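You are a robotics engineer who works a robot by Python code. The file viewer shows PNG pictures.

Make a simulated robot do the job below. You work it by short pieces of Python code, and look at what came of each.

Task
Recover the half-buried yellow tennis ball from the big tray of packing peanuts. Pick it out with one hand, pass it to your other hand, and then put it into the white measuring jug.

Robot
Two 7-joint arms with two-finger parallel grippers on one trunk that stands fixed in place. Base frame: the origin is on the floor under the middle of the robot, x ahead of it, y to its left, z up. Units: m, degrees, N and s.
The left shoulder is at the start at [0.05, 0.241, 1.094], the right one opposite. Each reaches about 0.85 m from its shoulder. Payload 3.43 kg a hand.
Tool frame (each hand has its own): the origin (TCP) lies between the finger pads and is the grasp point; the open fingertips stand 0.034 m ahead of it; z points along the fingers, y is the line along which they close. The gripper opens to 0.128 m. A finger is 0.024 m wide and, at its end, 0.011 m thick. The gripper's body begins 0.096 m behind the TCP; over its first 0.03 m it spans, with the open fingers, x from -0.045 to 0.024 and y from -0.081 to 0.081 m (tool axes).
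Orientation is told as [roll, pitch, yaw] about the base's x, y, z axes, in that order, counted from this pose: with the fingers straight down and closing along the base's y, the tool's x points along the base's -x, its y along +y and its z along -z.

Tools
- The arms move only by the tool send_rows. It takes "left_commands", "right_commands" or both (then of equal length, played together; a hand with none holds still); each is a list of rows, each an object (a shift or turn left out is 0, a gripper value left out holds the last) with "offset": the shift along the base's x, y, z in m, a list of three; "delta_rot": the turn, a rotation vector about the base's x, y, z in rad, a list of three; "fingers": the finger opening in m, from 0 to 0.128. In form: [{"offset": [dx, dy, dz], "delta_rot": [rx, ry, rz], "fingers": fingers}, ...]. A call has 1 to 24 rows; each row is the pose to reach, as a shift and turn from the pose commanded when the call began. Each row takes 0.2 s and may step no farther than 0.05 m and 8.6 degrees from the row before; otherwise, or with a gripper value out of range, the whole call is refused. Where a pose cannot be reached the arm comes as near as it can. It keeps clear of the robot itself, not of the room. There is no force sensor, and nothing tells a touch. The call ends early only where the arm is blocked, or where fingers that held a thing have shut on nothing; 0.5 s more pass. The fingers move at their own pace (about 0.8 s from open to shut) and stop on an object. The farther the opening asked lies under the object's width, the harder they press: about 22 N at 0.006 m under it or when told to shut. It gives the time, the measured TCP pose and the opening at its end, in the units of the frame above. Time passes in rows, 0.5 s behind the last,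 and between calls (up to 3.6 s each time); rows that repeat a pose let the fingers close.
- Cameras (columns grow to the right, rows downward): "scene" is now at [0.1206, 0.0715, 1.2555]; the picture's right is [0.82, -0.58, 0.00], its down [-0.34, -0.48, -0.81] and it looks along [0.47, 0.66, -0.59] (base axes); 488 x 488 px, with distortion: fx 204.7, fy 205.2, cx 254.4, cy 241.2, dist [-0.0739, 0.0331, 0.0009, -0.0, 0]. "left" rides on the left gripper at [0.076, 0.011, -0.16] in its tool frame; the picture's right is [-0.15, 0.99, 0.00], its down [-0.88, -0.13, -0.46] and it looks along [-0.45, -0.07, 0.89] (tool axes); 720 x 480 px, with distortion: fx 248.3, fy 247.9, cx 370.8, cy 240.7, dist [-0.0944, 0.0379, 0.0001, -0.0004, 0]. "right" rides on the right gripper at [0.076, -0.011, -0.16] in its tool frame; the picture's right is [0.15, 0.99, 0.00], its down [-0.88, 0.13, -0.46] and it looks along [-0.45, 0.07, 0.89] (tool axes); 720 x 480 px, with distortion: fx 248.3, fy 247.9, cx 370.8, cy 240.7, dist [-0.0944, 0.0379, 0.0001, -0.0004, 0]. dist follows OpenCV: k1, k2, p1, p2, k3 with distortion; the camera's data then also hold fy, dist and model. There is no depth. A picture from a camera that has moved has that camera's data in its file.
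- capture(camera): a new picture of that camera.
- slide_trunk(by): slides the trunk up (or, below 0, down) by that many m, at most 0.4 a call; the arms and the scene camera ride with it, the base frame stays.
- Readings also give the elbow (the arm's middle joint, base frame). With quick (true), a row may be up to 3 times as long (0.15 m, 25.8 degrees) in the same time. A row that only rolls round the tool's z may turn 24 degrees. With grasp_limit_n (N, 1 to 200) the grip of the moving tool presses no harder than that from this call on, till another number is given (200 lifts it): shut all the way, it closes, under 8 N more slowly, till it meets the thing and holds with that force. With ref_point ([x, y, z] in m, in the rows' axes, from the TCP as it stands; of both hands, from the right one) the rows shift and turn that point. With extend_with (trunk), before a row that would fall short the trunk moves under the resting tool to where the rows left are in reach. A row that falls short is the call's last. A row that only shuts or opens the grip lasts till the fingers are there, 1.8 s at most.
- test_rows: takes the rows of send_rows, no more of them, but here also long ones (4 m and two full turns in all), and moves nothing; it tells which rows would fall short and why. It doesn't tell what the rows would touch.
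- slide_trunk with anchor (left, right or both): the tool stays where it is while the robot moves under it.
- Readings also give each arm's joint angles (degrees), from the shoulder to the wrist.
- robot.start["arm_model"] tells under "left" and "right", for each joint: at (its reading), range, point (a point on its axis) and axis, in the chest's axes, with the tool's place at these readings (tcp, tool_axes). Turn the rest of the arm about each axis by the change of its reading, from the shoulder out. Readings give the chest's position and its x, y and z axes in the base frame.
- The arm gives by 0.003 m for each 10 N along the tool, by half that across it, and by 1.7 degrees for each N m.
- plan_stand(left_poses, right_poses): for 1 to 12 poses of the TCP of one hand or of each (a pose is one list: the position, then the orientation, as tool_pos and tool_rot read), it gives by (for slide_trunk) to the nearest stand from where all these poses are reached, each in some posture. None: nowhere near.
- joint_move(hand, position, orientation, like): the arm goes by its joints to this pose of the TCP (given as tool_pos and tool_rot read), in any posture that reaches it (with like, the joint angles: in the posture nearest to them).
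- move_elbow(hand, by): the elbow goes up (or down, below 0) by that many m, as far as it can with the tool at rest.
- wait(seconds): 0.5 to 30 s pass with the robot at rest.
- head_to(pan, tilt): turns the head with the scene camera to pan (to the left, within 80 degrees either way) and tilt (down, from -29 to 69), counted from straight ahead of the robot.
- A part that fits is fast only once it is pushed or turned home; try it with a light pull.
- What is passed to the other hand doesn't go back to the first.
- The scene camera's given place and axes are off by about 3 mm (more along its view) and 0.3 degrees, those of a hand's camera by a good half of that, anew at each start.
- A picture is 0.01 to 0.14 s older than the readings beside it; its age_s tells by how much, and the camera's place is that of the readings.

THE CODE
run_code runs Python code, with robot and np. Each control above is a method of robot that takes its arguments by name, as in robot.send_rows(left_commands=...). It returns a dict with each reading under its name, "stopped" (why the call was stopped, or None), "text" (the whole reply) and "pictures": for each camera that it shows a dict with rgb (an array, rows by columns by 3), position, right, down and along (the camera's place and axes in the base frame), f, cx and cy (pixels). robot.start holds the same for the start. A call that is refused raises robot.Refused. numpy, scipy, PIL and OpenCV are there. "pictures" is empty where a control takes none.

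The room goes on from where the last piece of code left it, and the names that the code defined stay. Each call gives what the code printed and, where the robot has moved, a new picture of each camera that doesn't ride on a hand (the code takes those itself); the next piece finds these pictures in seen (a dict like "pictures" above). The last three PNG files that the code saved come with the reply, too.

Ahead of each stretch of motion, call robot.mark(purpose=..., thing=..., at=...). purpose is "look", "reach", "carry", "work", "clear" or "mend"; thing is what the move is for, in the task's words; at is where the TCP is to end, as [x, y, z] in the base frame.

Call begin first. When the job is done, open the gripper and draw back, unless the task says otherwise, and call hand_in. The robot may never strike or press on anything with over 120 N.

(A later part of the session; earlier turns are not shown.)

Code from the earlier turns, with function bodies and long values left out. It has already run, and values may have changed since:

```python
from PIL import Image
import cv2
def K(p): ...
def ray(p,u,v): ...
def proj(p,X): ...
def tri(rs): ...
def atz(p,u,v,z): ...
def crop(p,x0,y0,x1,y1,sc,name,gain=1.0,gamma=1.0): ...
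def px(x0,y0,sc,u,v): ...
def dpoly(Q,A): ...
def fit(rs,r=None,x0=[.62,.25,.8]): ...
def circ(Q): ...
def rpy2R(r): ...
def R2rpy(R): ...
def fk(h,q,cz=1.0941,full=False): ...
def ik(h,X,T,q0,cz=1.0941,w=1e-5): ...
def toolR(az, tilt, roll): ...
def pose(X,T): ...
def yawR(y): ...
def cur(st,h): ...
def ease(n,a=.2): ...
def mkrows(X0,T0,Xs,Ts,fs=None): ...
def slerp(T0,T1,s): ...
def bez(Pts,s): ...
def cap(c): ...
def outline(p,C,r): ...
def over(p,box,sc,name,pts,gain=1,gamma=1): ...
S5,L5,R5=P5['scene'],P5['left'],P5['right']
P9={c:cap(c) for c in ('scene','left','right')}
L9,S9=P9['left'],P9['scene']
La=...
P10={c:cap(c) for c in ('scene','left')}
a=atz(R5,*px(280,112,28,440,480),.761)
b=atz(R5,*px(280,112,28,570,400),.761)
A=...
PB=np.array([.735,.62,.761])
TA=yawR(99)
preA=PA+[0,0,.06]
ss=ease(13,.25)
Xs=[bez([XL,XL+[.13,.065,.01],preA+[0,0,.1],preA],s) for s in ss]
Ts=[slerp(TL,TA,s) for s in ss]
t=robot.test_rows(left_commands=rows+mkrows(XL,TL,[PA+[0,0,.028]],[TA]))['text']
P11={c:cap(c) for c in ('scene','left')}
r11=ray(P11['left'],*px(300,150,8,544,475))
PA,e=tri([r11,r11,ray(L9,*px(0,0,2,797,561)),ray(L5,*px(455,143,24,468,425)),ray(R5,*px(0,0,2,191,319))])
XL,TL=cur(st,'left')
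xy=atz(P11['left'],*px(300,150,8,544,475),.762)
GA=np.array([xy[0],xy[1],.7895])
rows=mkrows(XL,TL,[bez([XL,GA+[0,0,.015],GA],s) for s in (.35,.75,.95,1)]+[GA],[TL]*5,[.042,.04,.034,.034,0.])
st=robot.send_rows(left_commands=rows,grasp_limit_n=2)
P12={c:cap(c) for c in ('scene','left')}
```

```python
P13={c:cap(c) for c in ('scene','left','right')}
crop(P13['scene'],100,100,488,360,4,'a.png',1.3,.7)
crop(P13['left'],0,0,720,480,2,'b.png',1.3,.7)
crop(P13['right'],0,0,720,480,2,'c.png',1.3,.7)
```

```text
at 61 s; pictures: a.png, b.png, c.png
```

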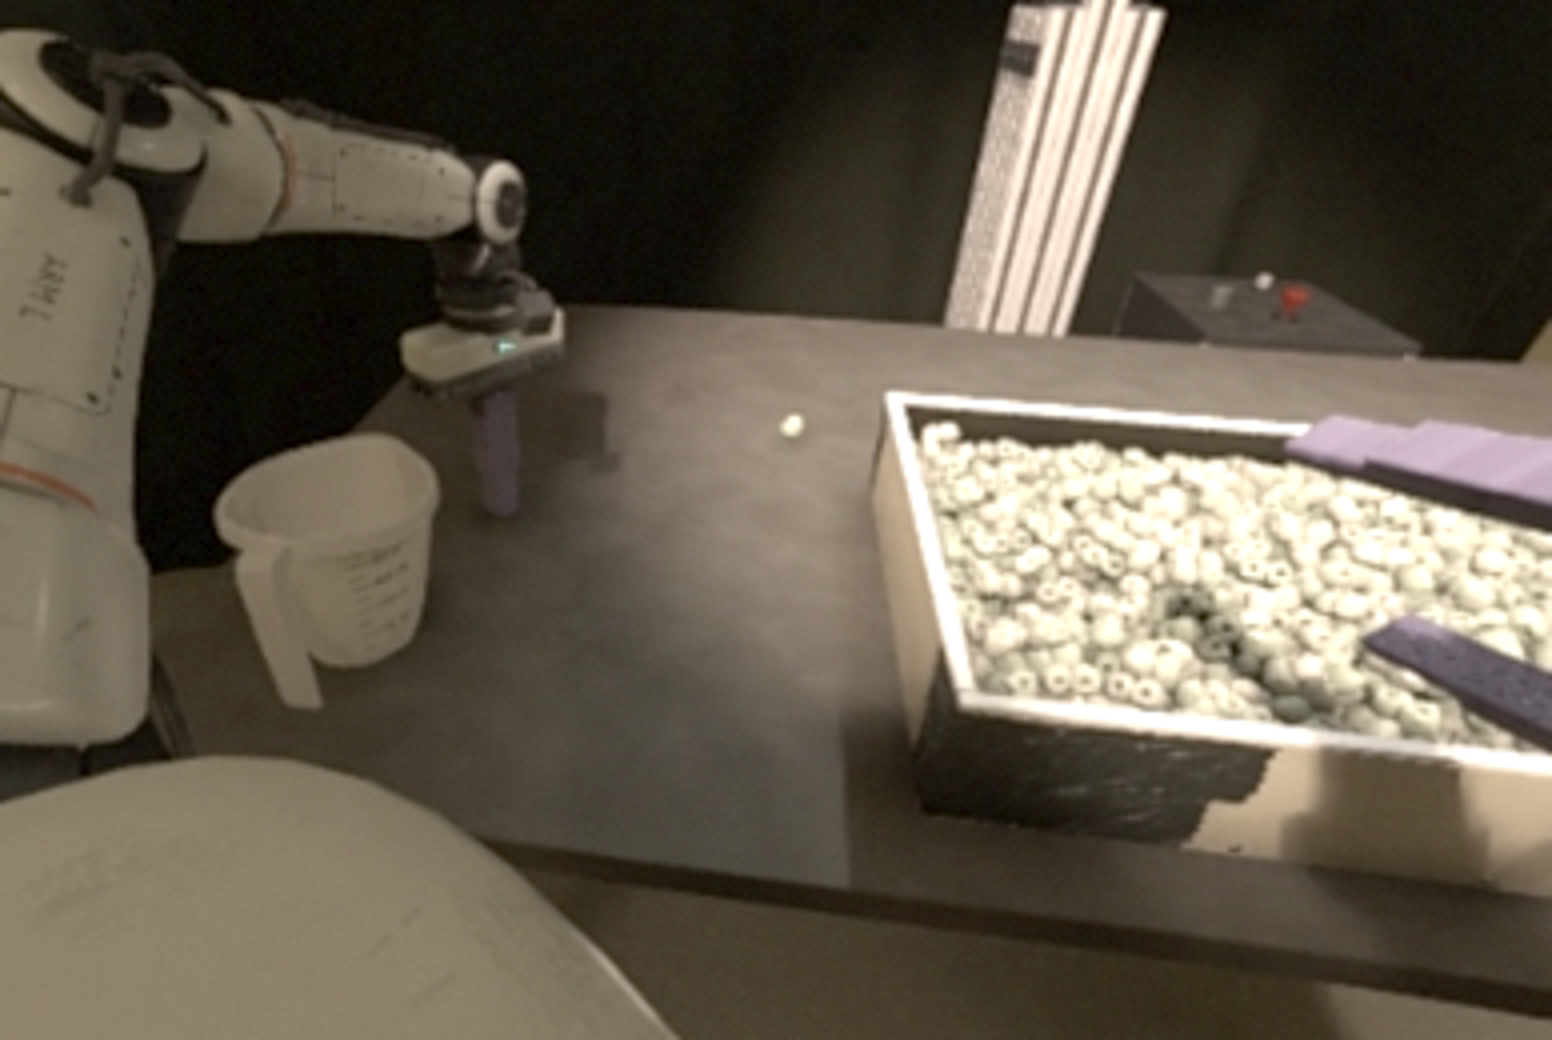

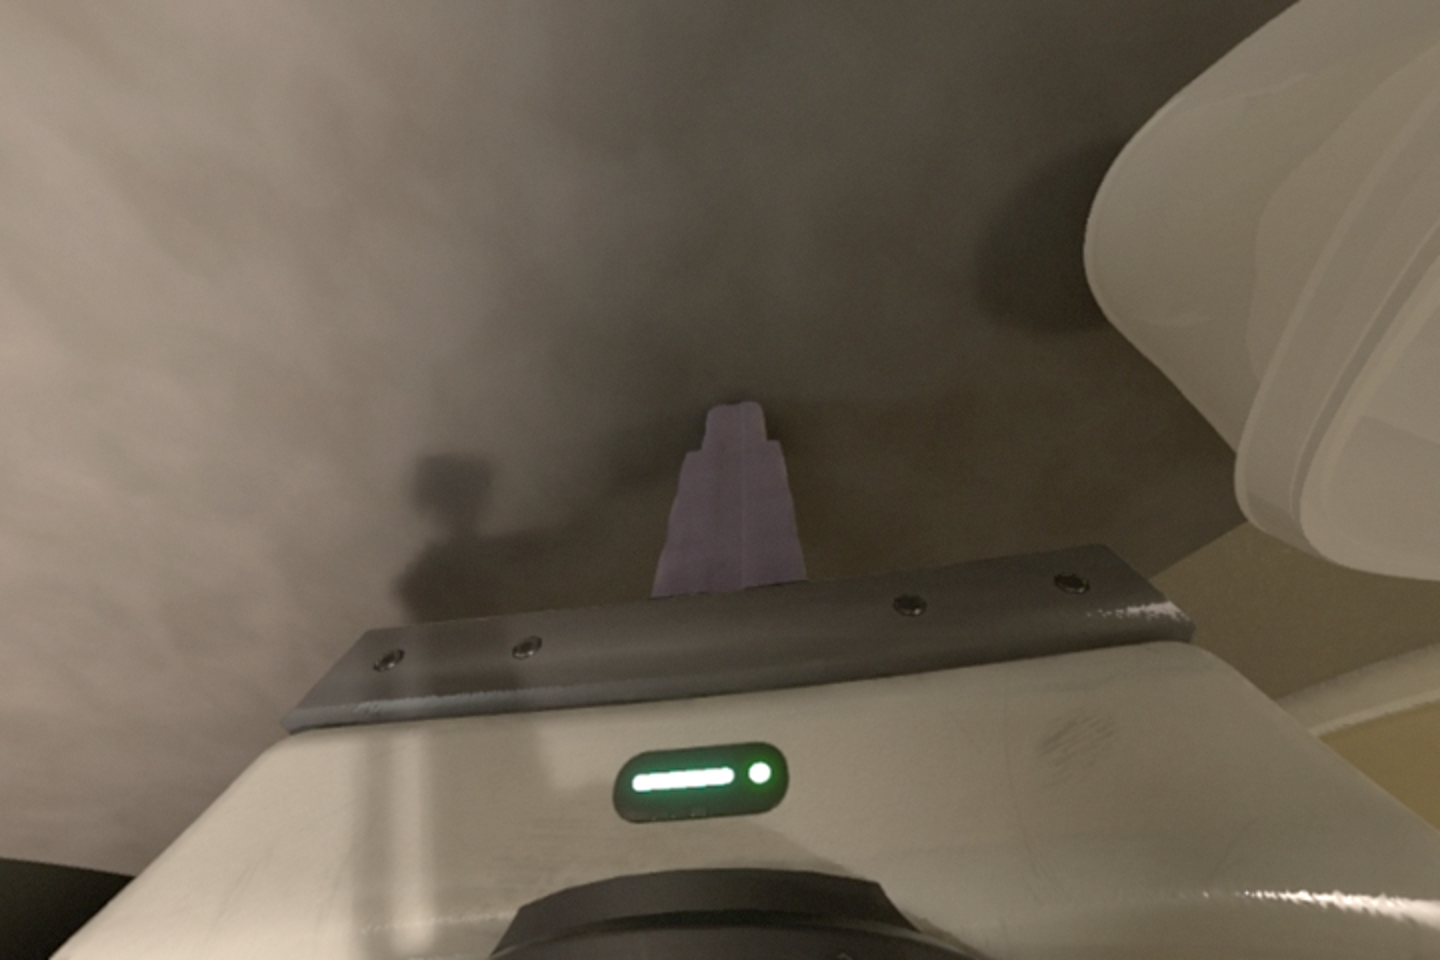

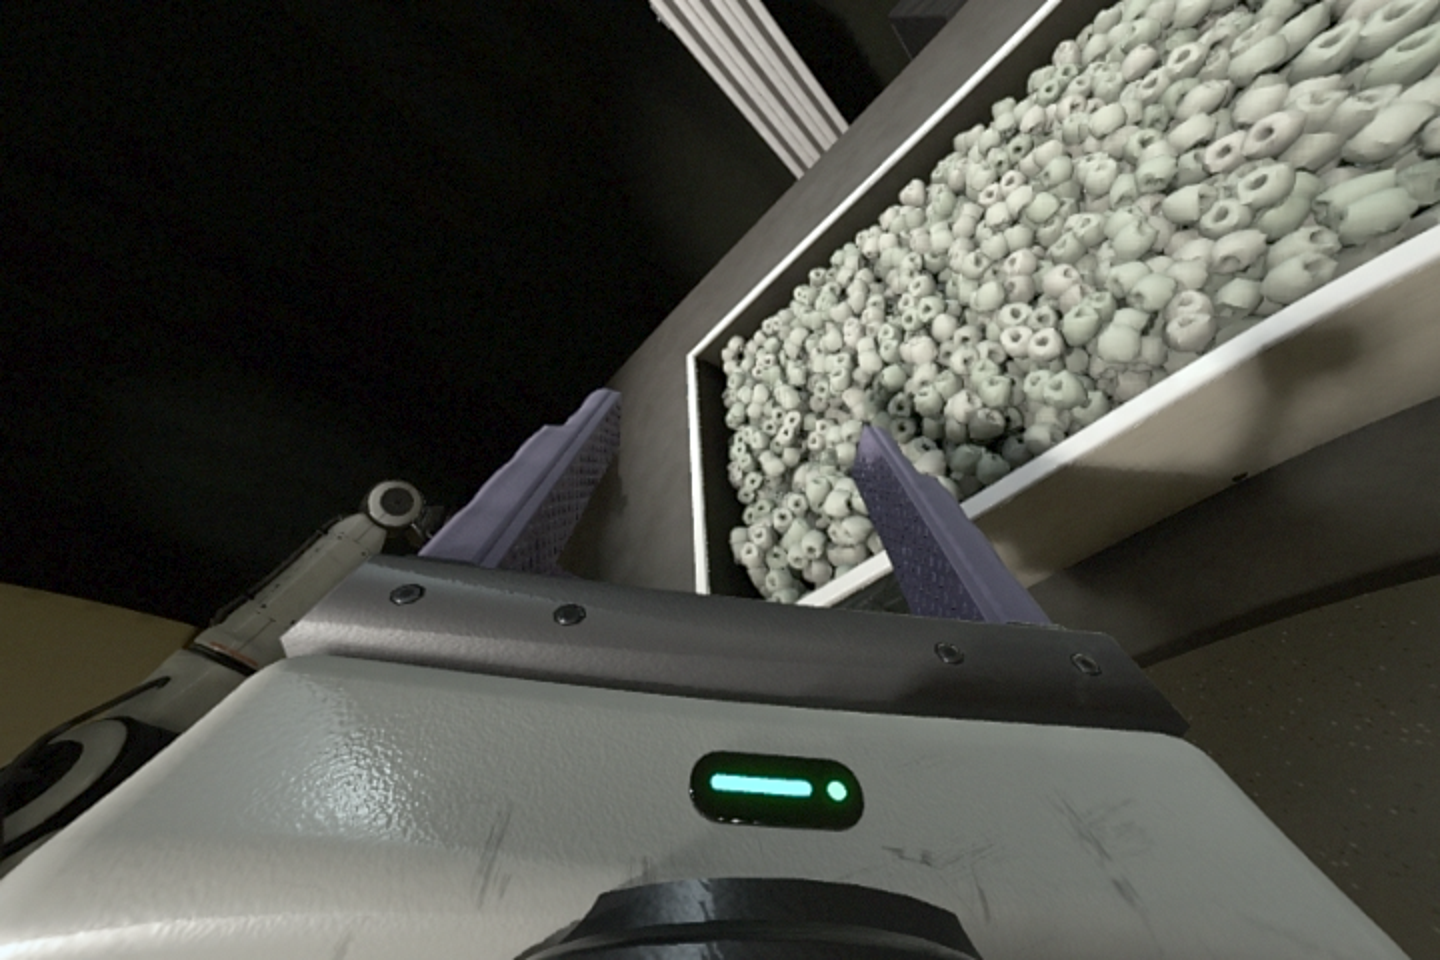

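```python
def diff(a,b,name,box,sc):
    A=cv2.cvtColor(a['rgb'],cv2.COLOR_RGB2GRAY).astype(np.float32);B=cv2.cvtColor(b['rgb'],cv2.COLOR_RGB2GRAY).astype(np.float32)
    x0,y0,x1,y1=box;A=A[y0:y1,x0:x1];B=B[y0:y1,x0:x1];B*=A.mean()/B.mean()
    D=np.abs(cv2.GaussianBlur(A-B,(0,0),1))
    Image.fromarray(np.clip(D*6,0,255).astype(np.uint8)).resize(((x1-x0)*sc,(y1-y0)*sc)).save(name)
diff(P9['right'],P13['right'],'a.png',(0,0,720,480),2)
diff(P11['scene'],P13['scene'],'b.png',(100,100,488,360),4)
crop(P12['scene'],280,120,360,220,10,'c.png')
print(ray(P12['scene'],318,154))
```

```text
(array([0.1207, 0.0714, 1.1557]), array([ 0.77049317,  0.60267119, -0.20767212]))
at 61 s; pictures: a.png, b.png, c.png
```

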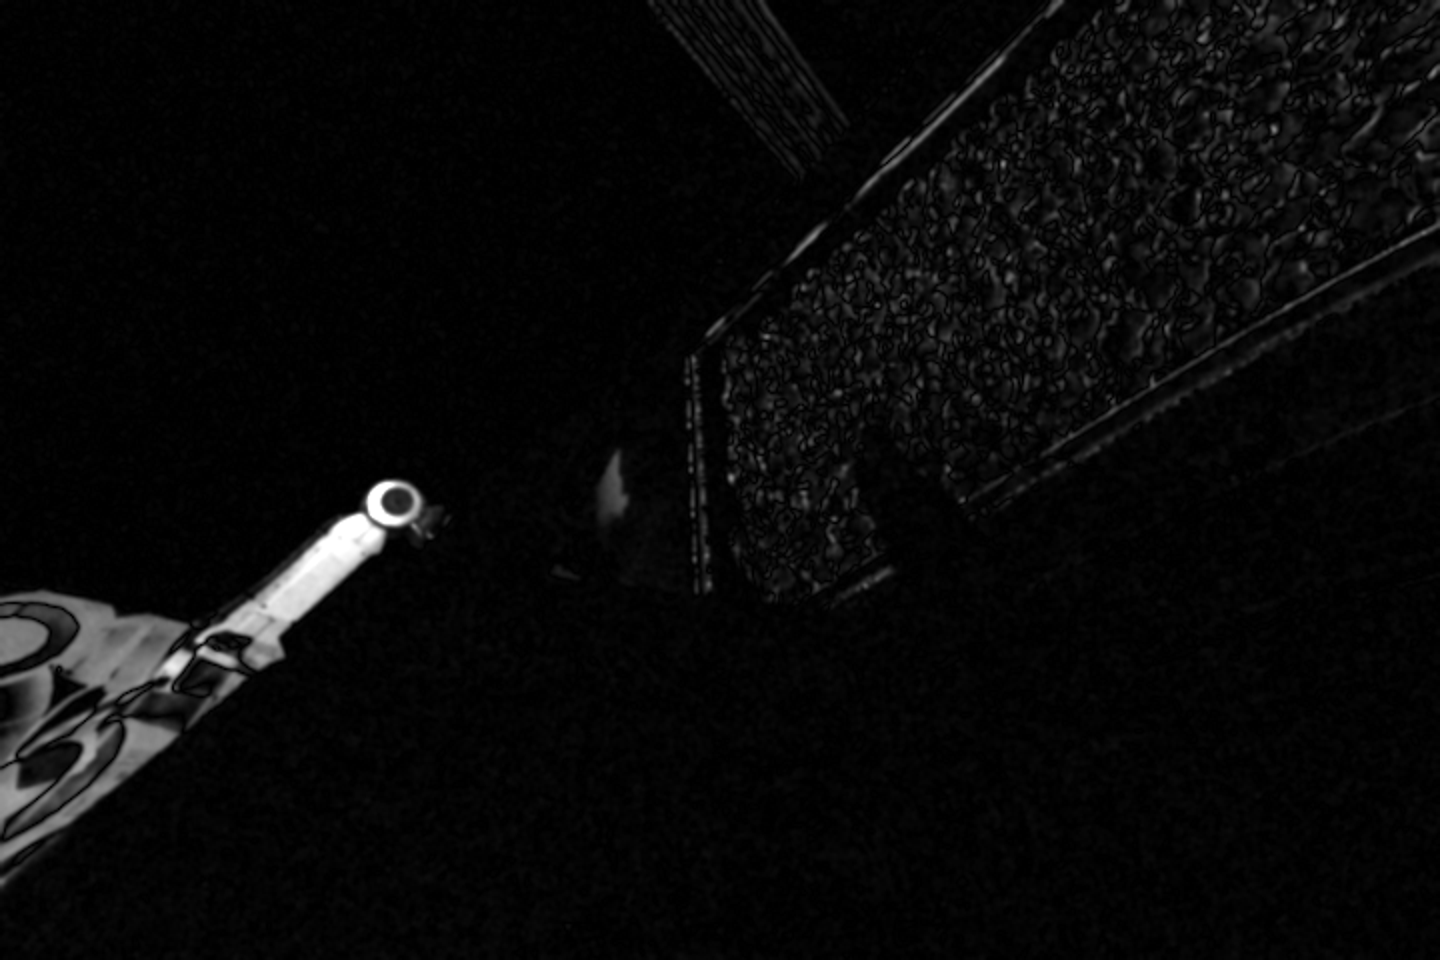

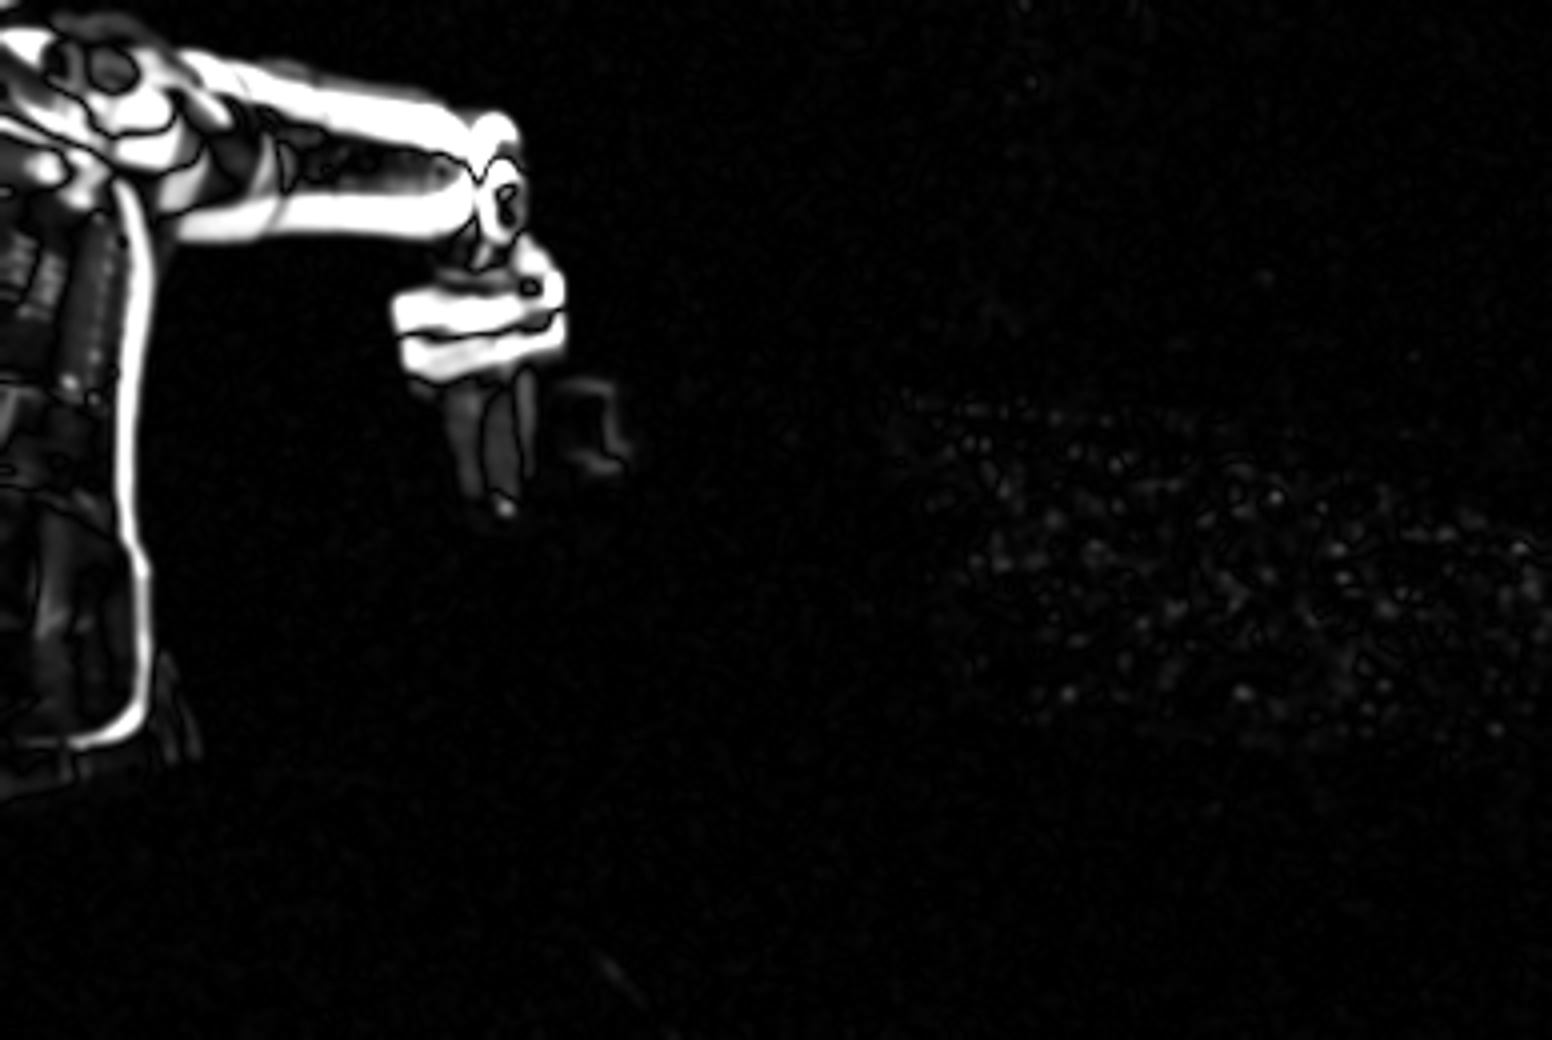

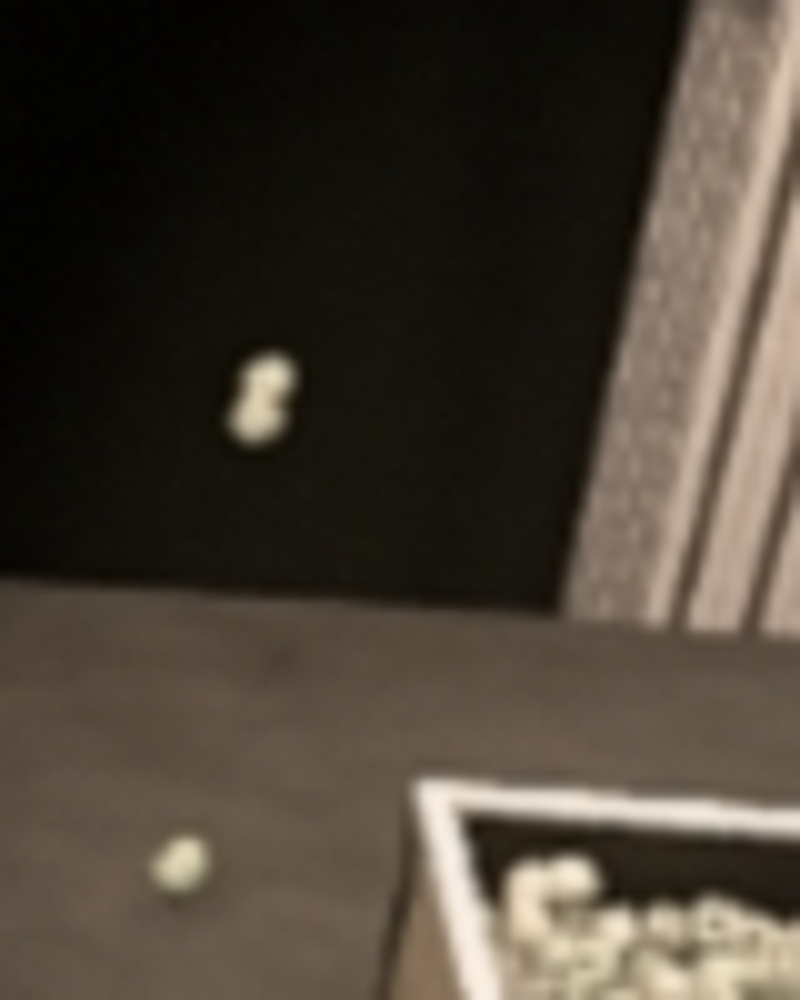

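```python
XL,TL=cur(st,'left')
X1=np.array([.39,.62,.97]);ss=ease(8,.3)
rows=mkrows(XL,TL,[bez([XL,XL+[0,0,.1],X1],s) for s in ss],[TL]*8,[.03,.06,.09]+[.128]*5)
t=robot.test_rows(left_commands=rows)['text'];print(t)
if 'every row' in t:
    robot.mark(purpose='clear',thing='white measuring jug',at=[float(v) for v in X1])
    st=robot.send_rows(left_commands=rows,grasp_limit_n=200);print(st['text'])
P14={c:cap(c) for c in ('scene','left')}
crop(P14['left'],0,0,720,480,2,'b.png',1.3,.8)
crop(P14['scene'],100,100,488,360,4,'a.png',1.3,.7)
```

```text
every row is in reach
t: 62.5
left_tool_pos: [0.3891, 0.6191, 0.9703]
left_tool_rot: [-0.3, 0.0, 98.8]
left_width: 0.1276
left_joint angles: [-16.0, 126.0, 3.7, 59.2, 127.3, -95.1, 76.4]
left_elbow: [0.1194, 0.4906, 1.168]
right_tool_pos: [0.5432, 0.0963, 0.9647]
right_tool_rot: [-70.7, 33.2, 154.6]
right_width: 0.0995
right_joint angles: [72.4, 24.5, -63.0, 107.7, -133.1, 45.2, 86.4]
right_elbow: [0.331, -0.3536, 0.917]
left joints allow a turn about the tool's z of: [250.0, -110.0]
trunk travel left (down, up): [-0.166, 0.235]
chest position: [0.0005, -0.0, 0.9945]
chest axes: [[1.0, 0.0, -0.0001], [0.0, 1.0, 0.0001], [0.0001, -0.0001, 1.0]]
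head pan, tilt: [54.6, 35.9]
at 62 s; pictures: scene, b.png, a.png
```

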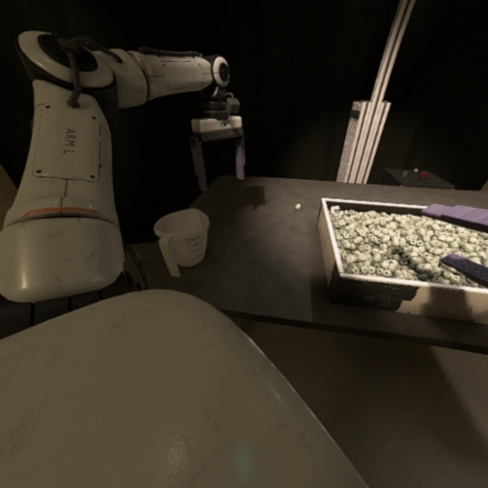

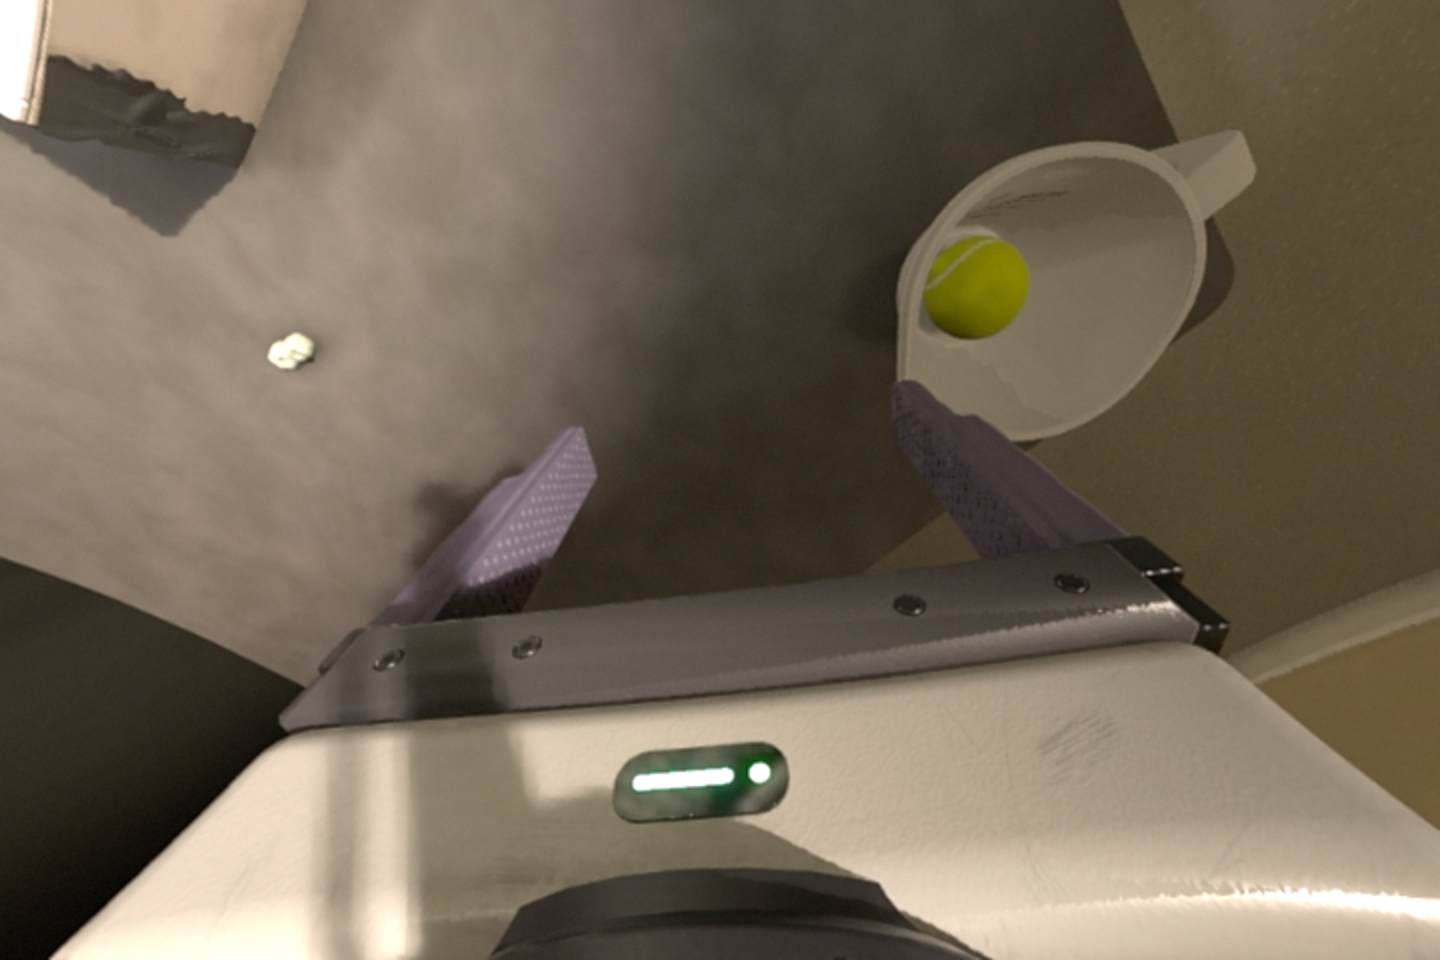

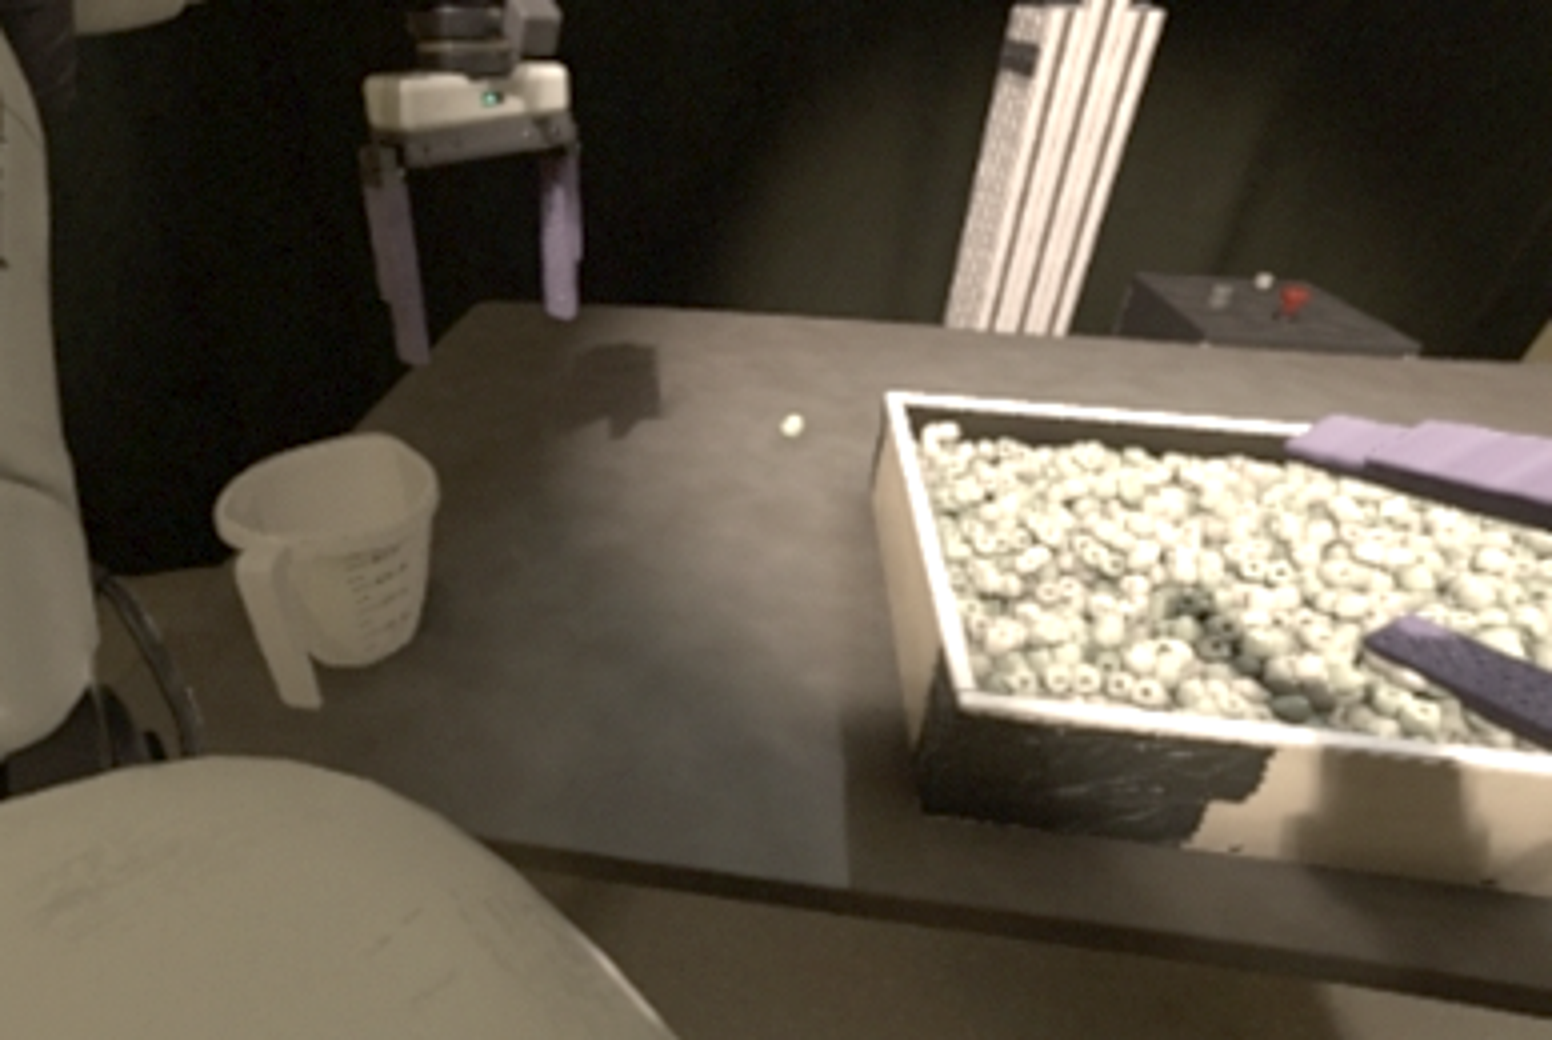

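Request:
hand_in()

```text
Handed in.
```

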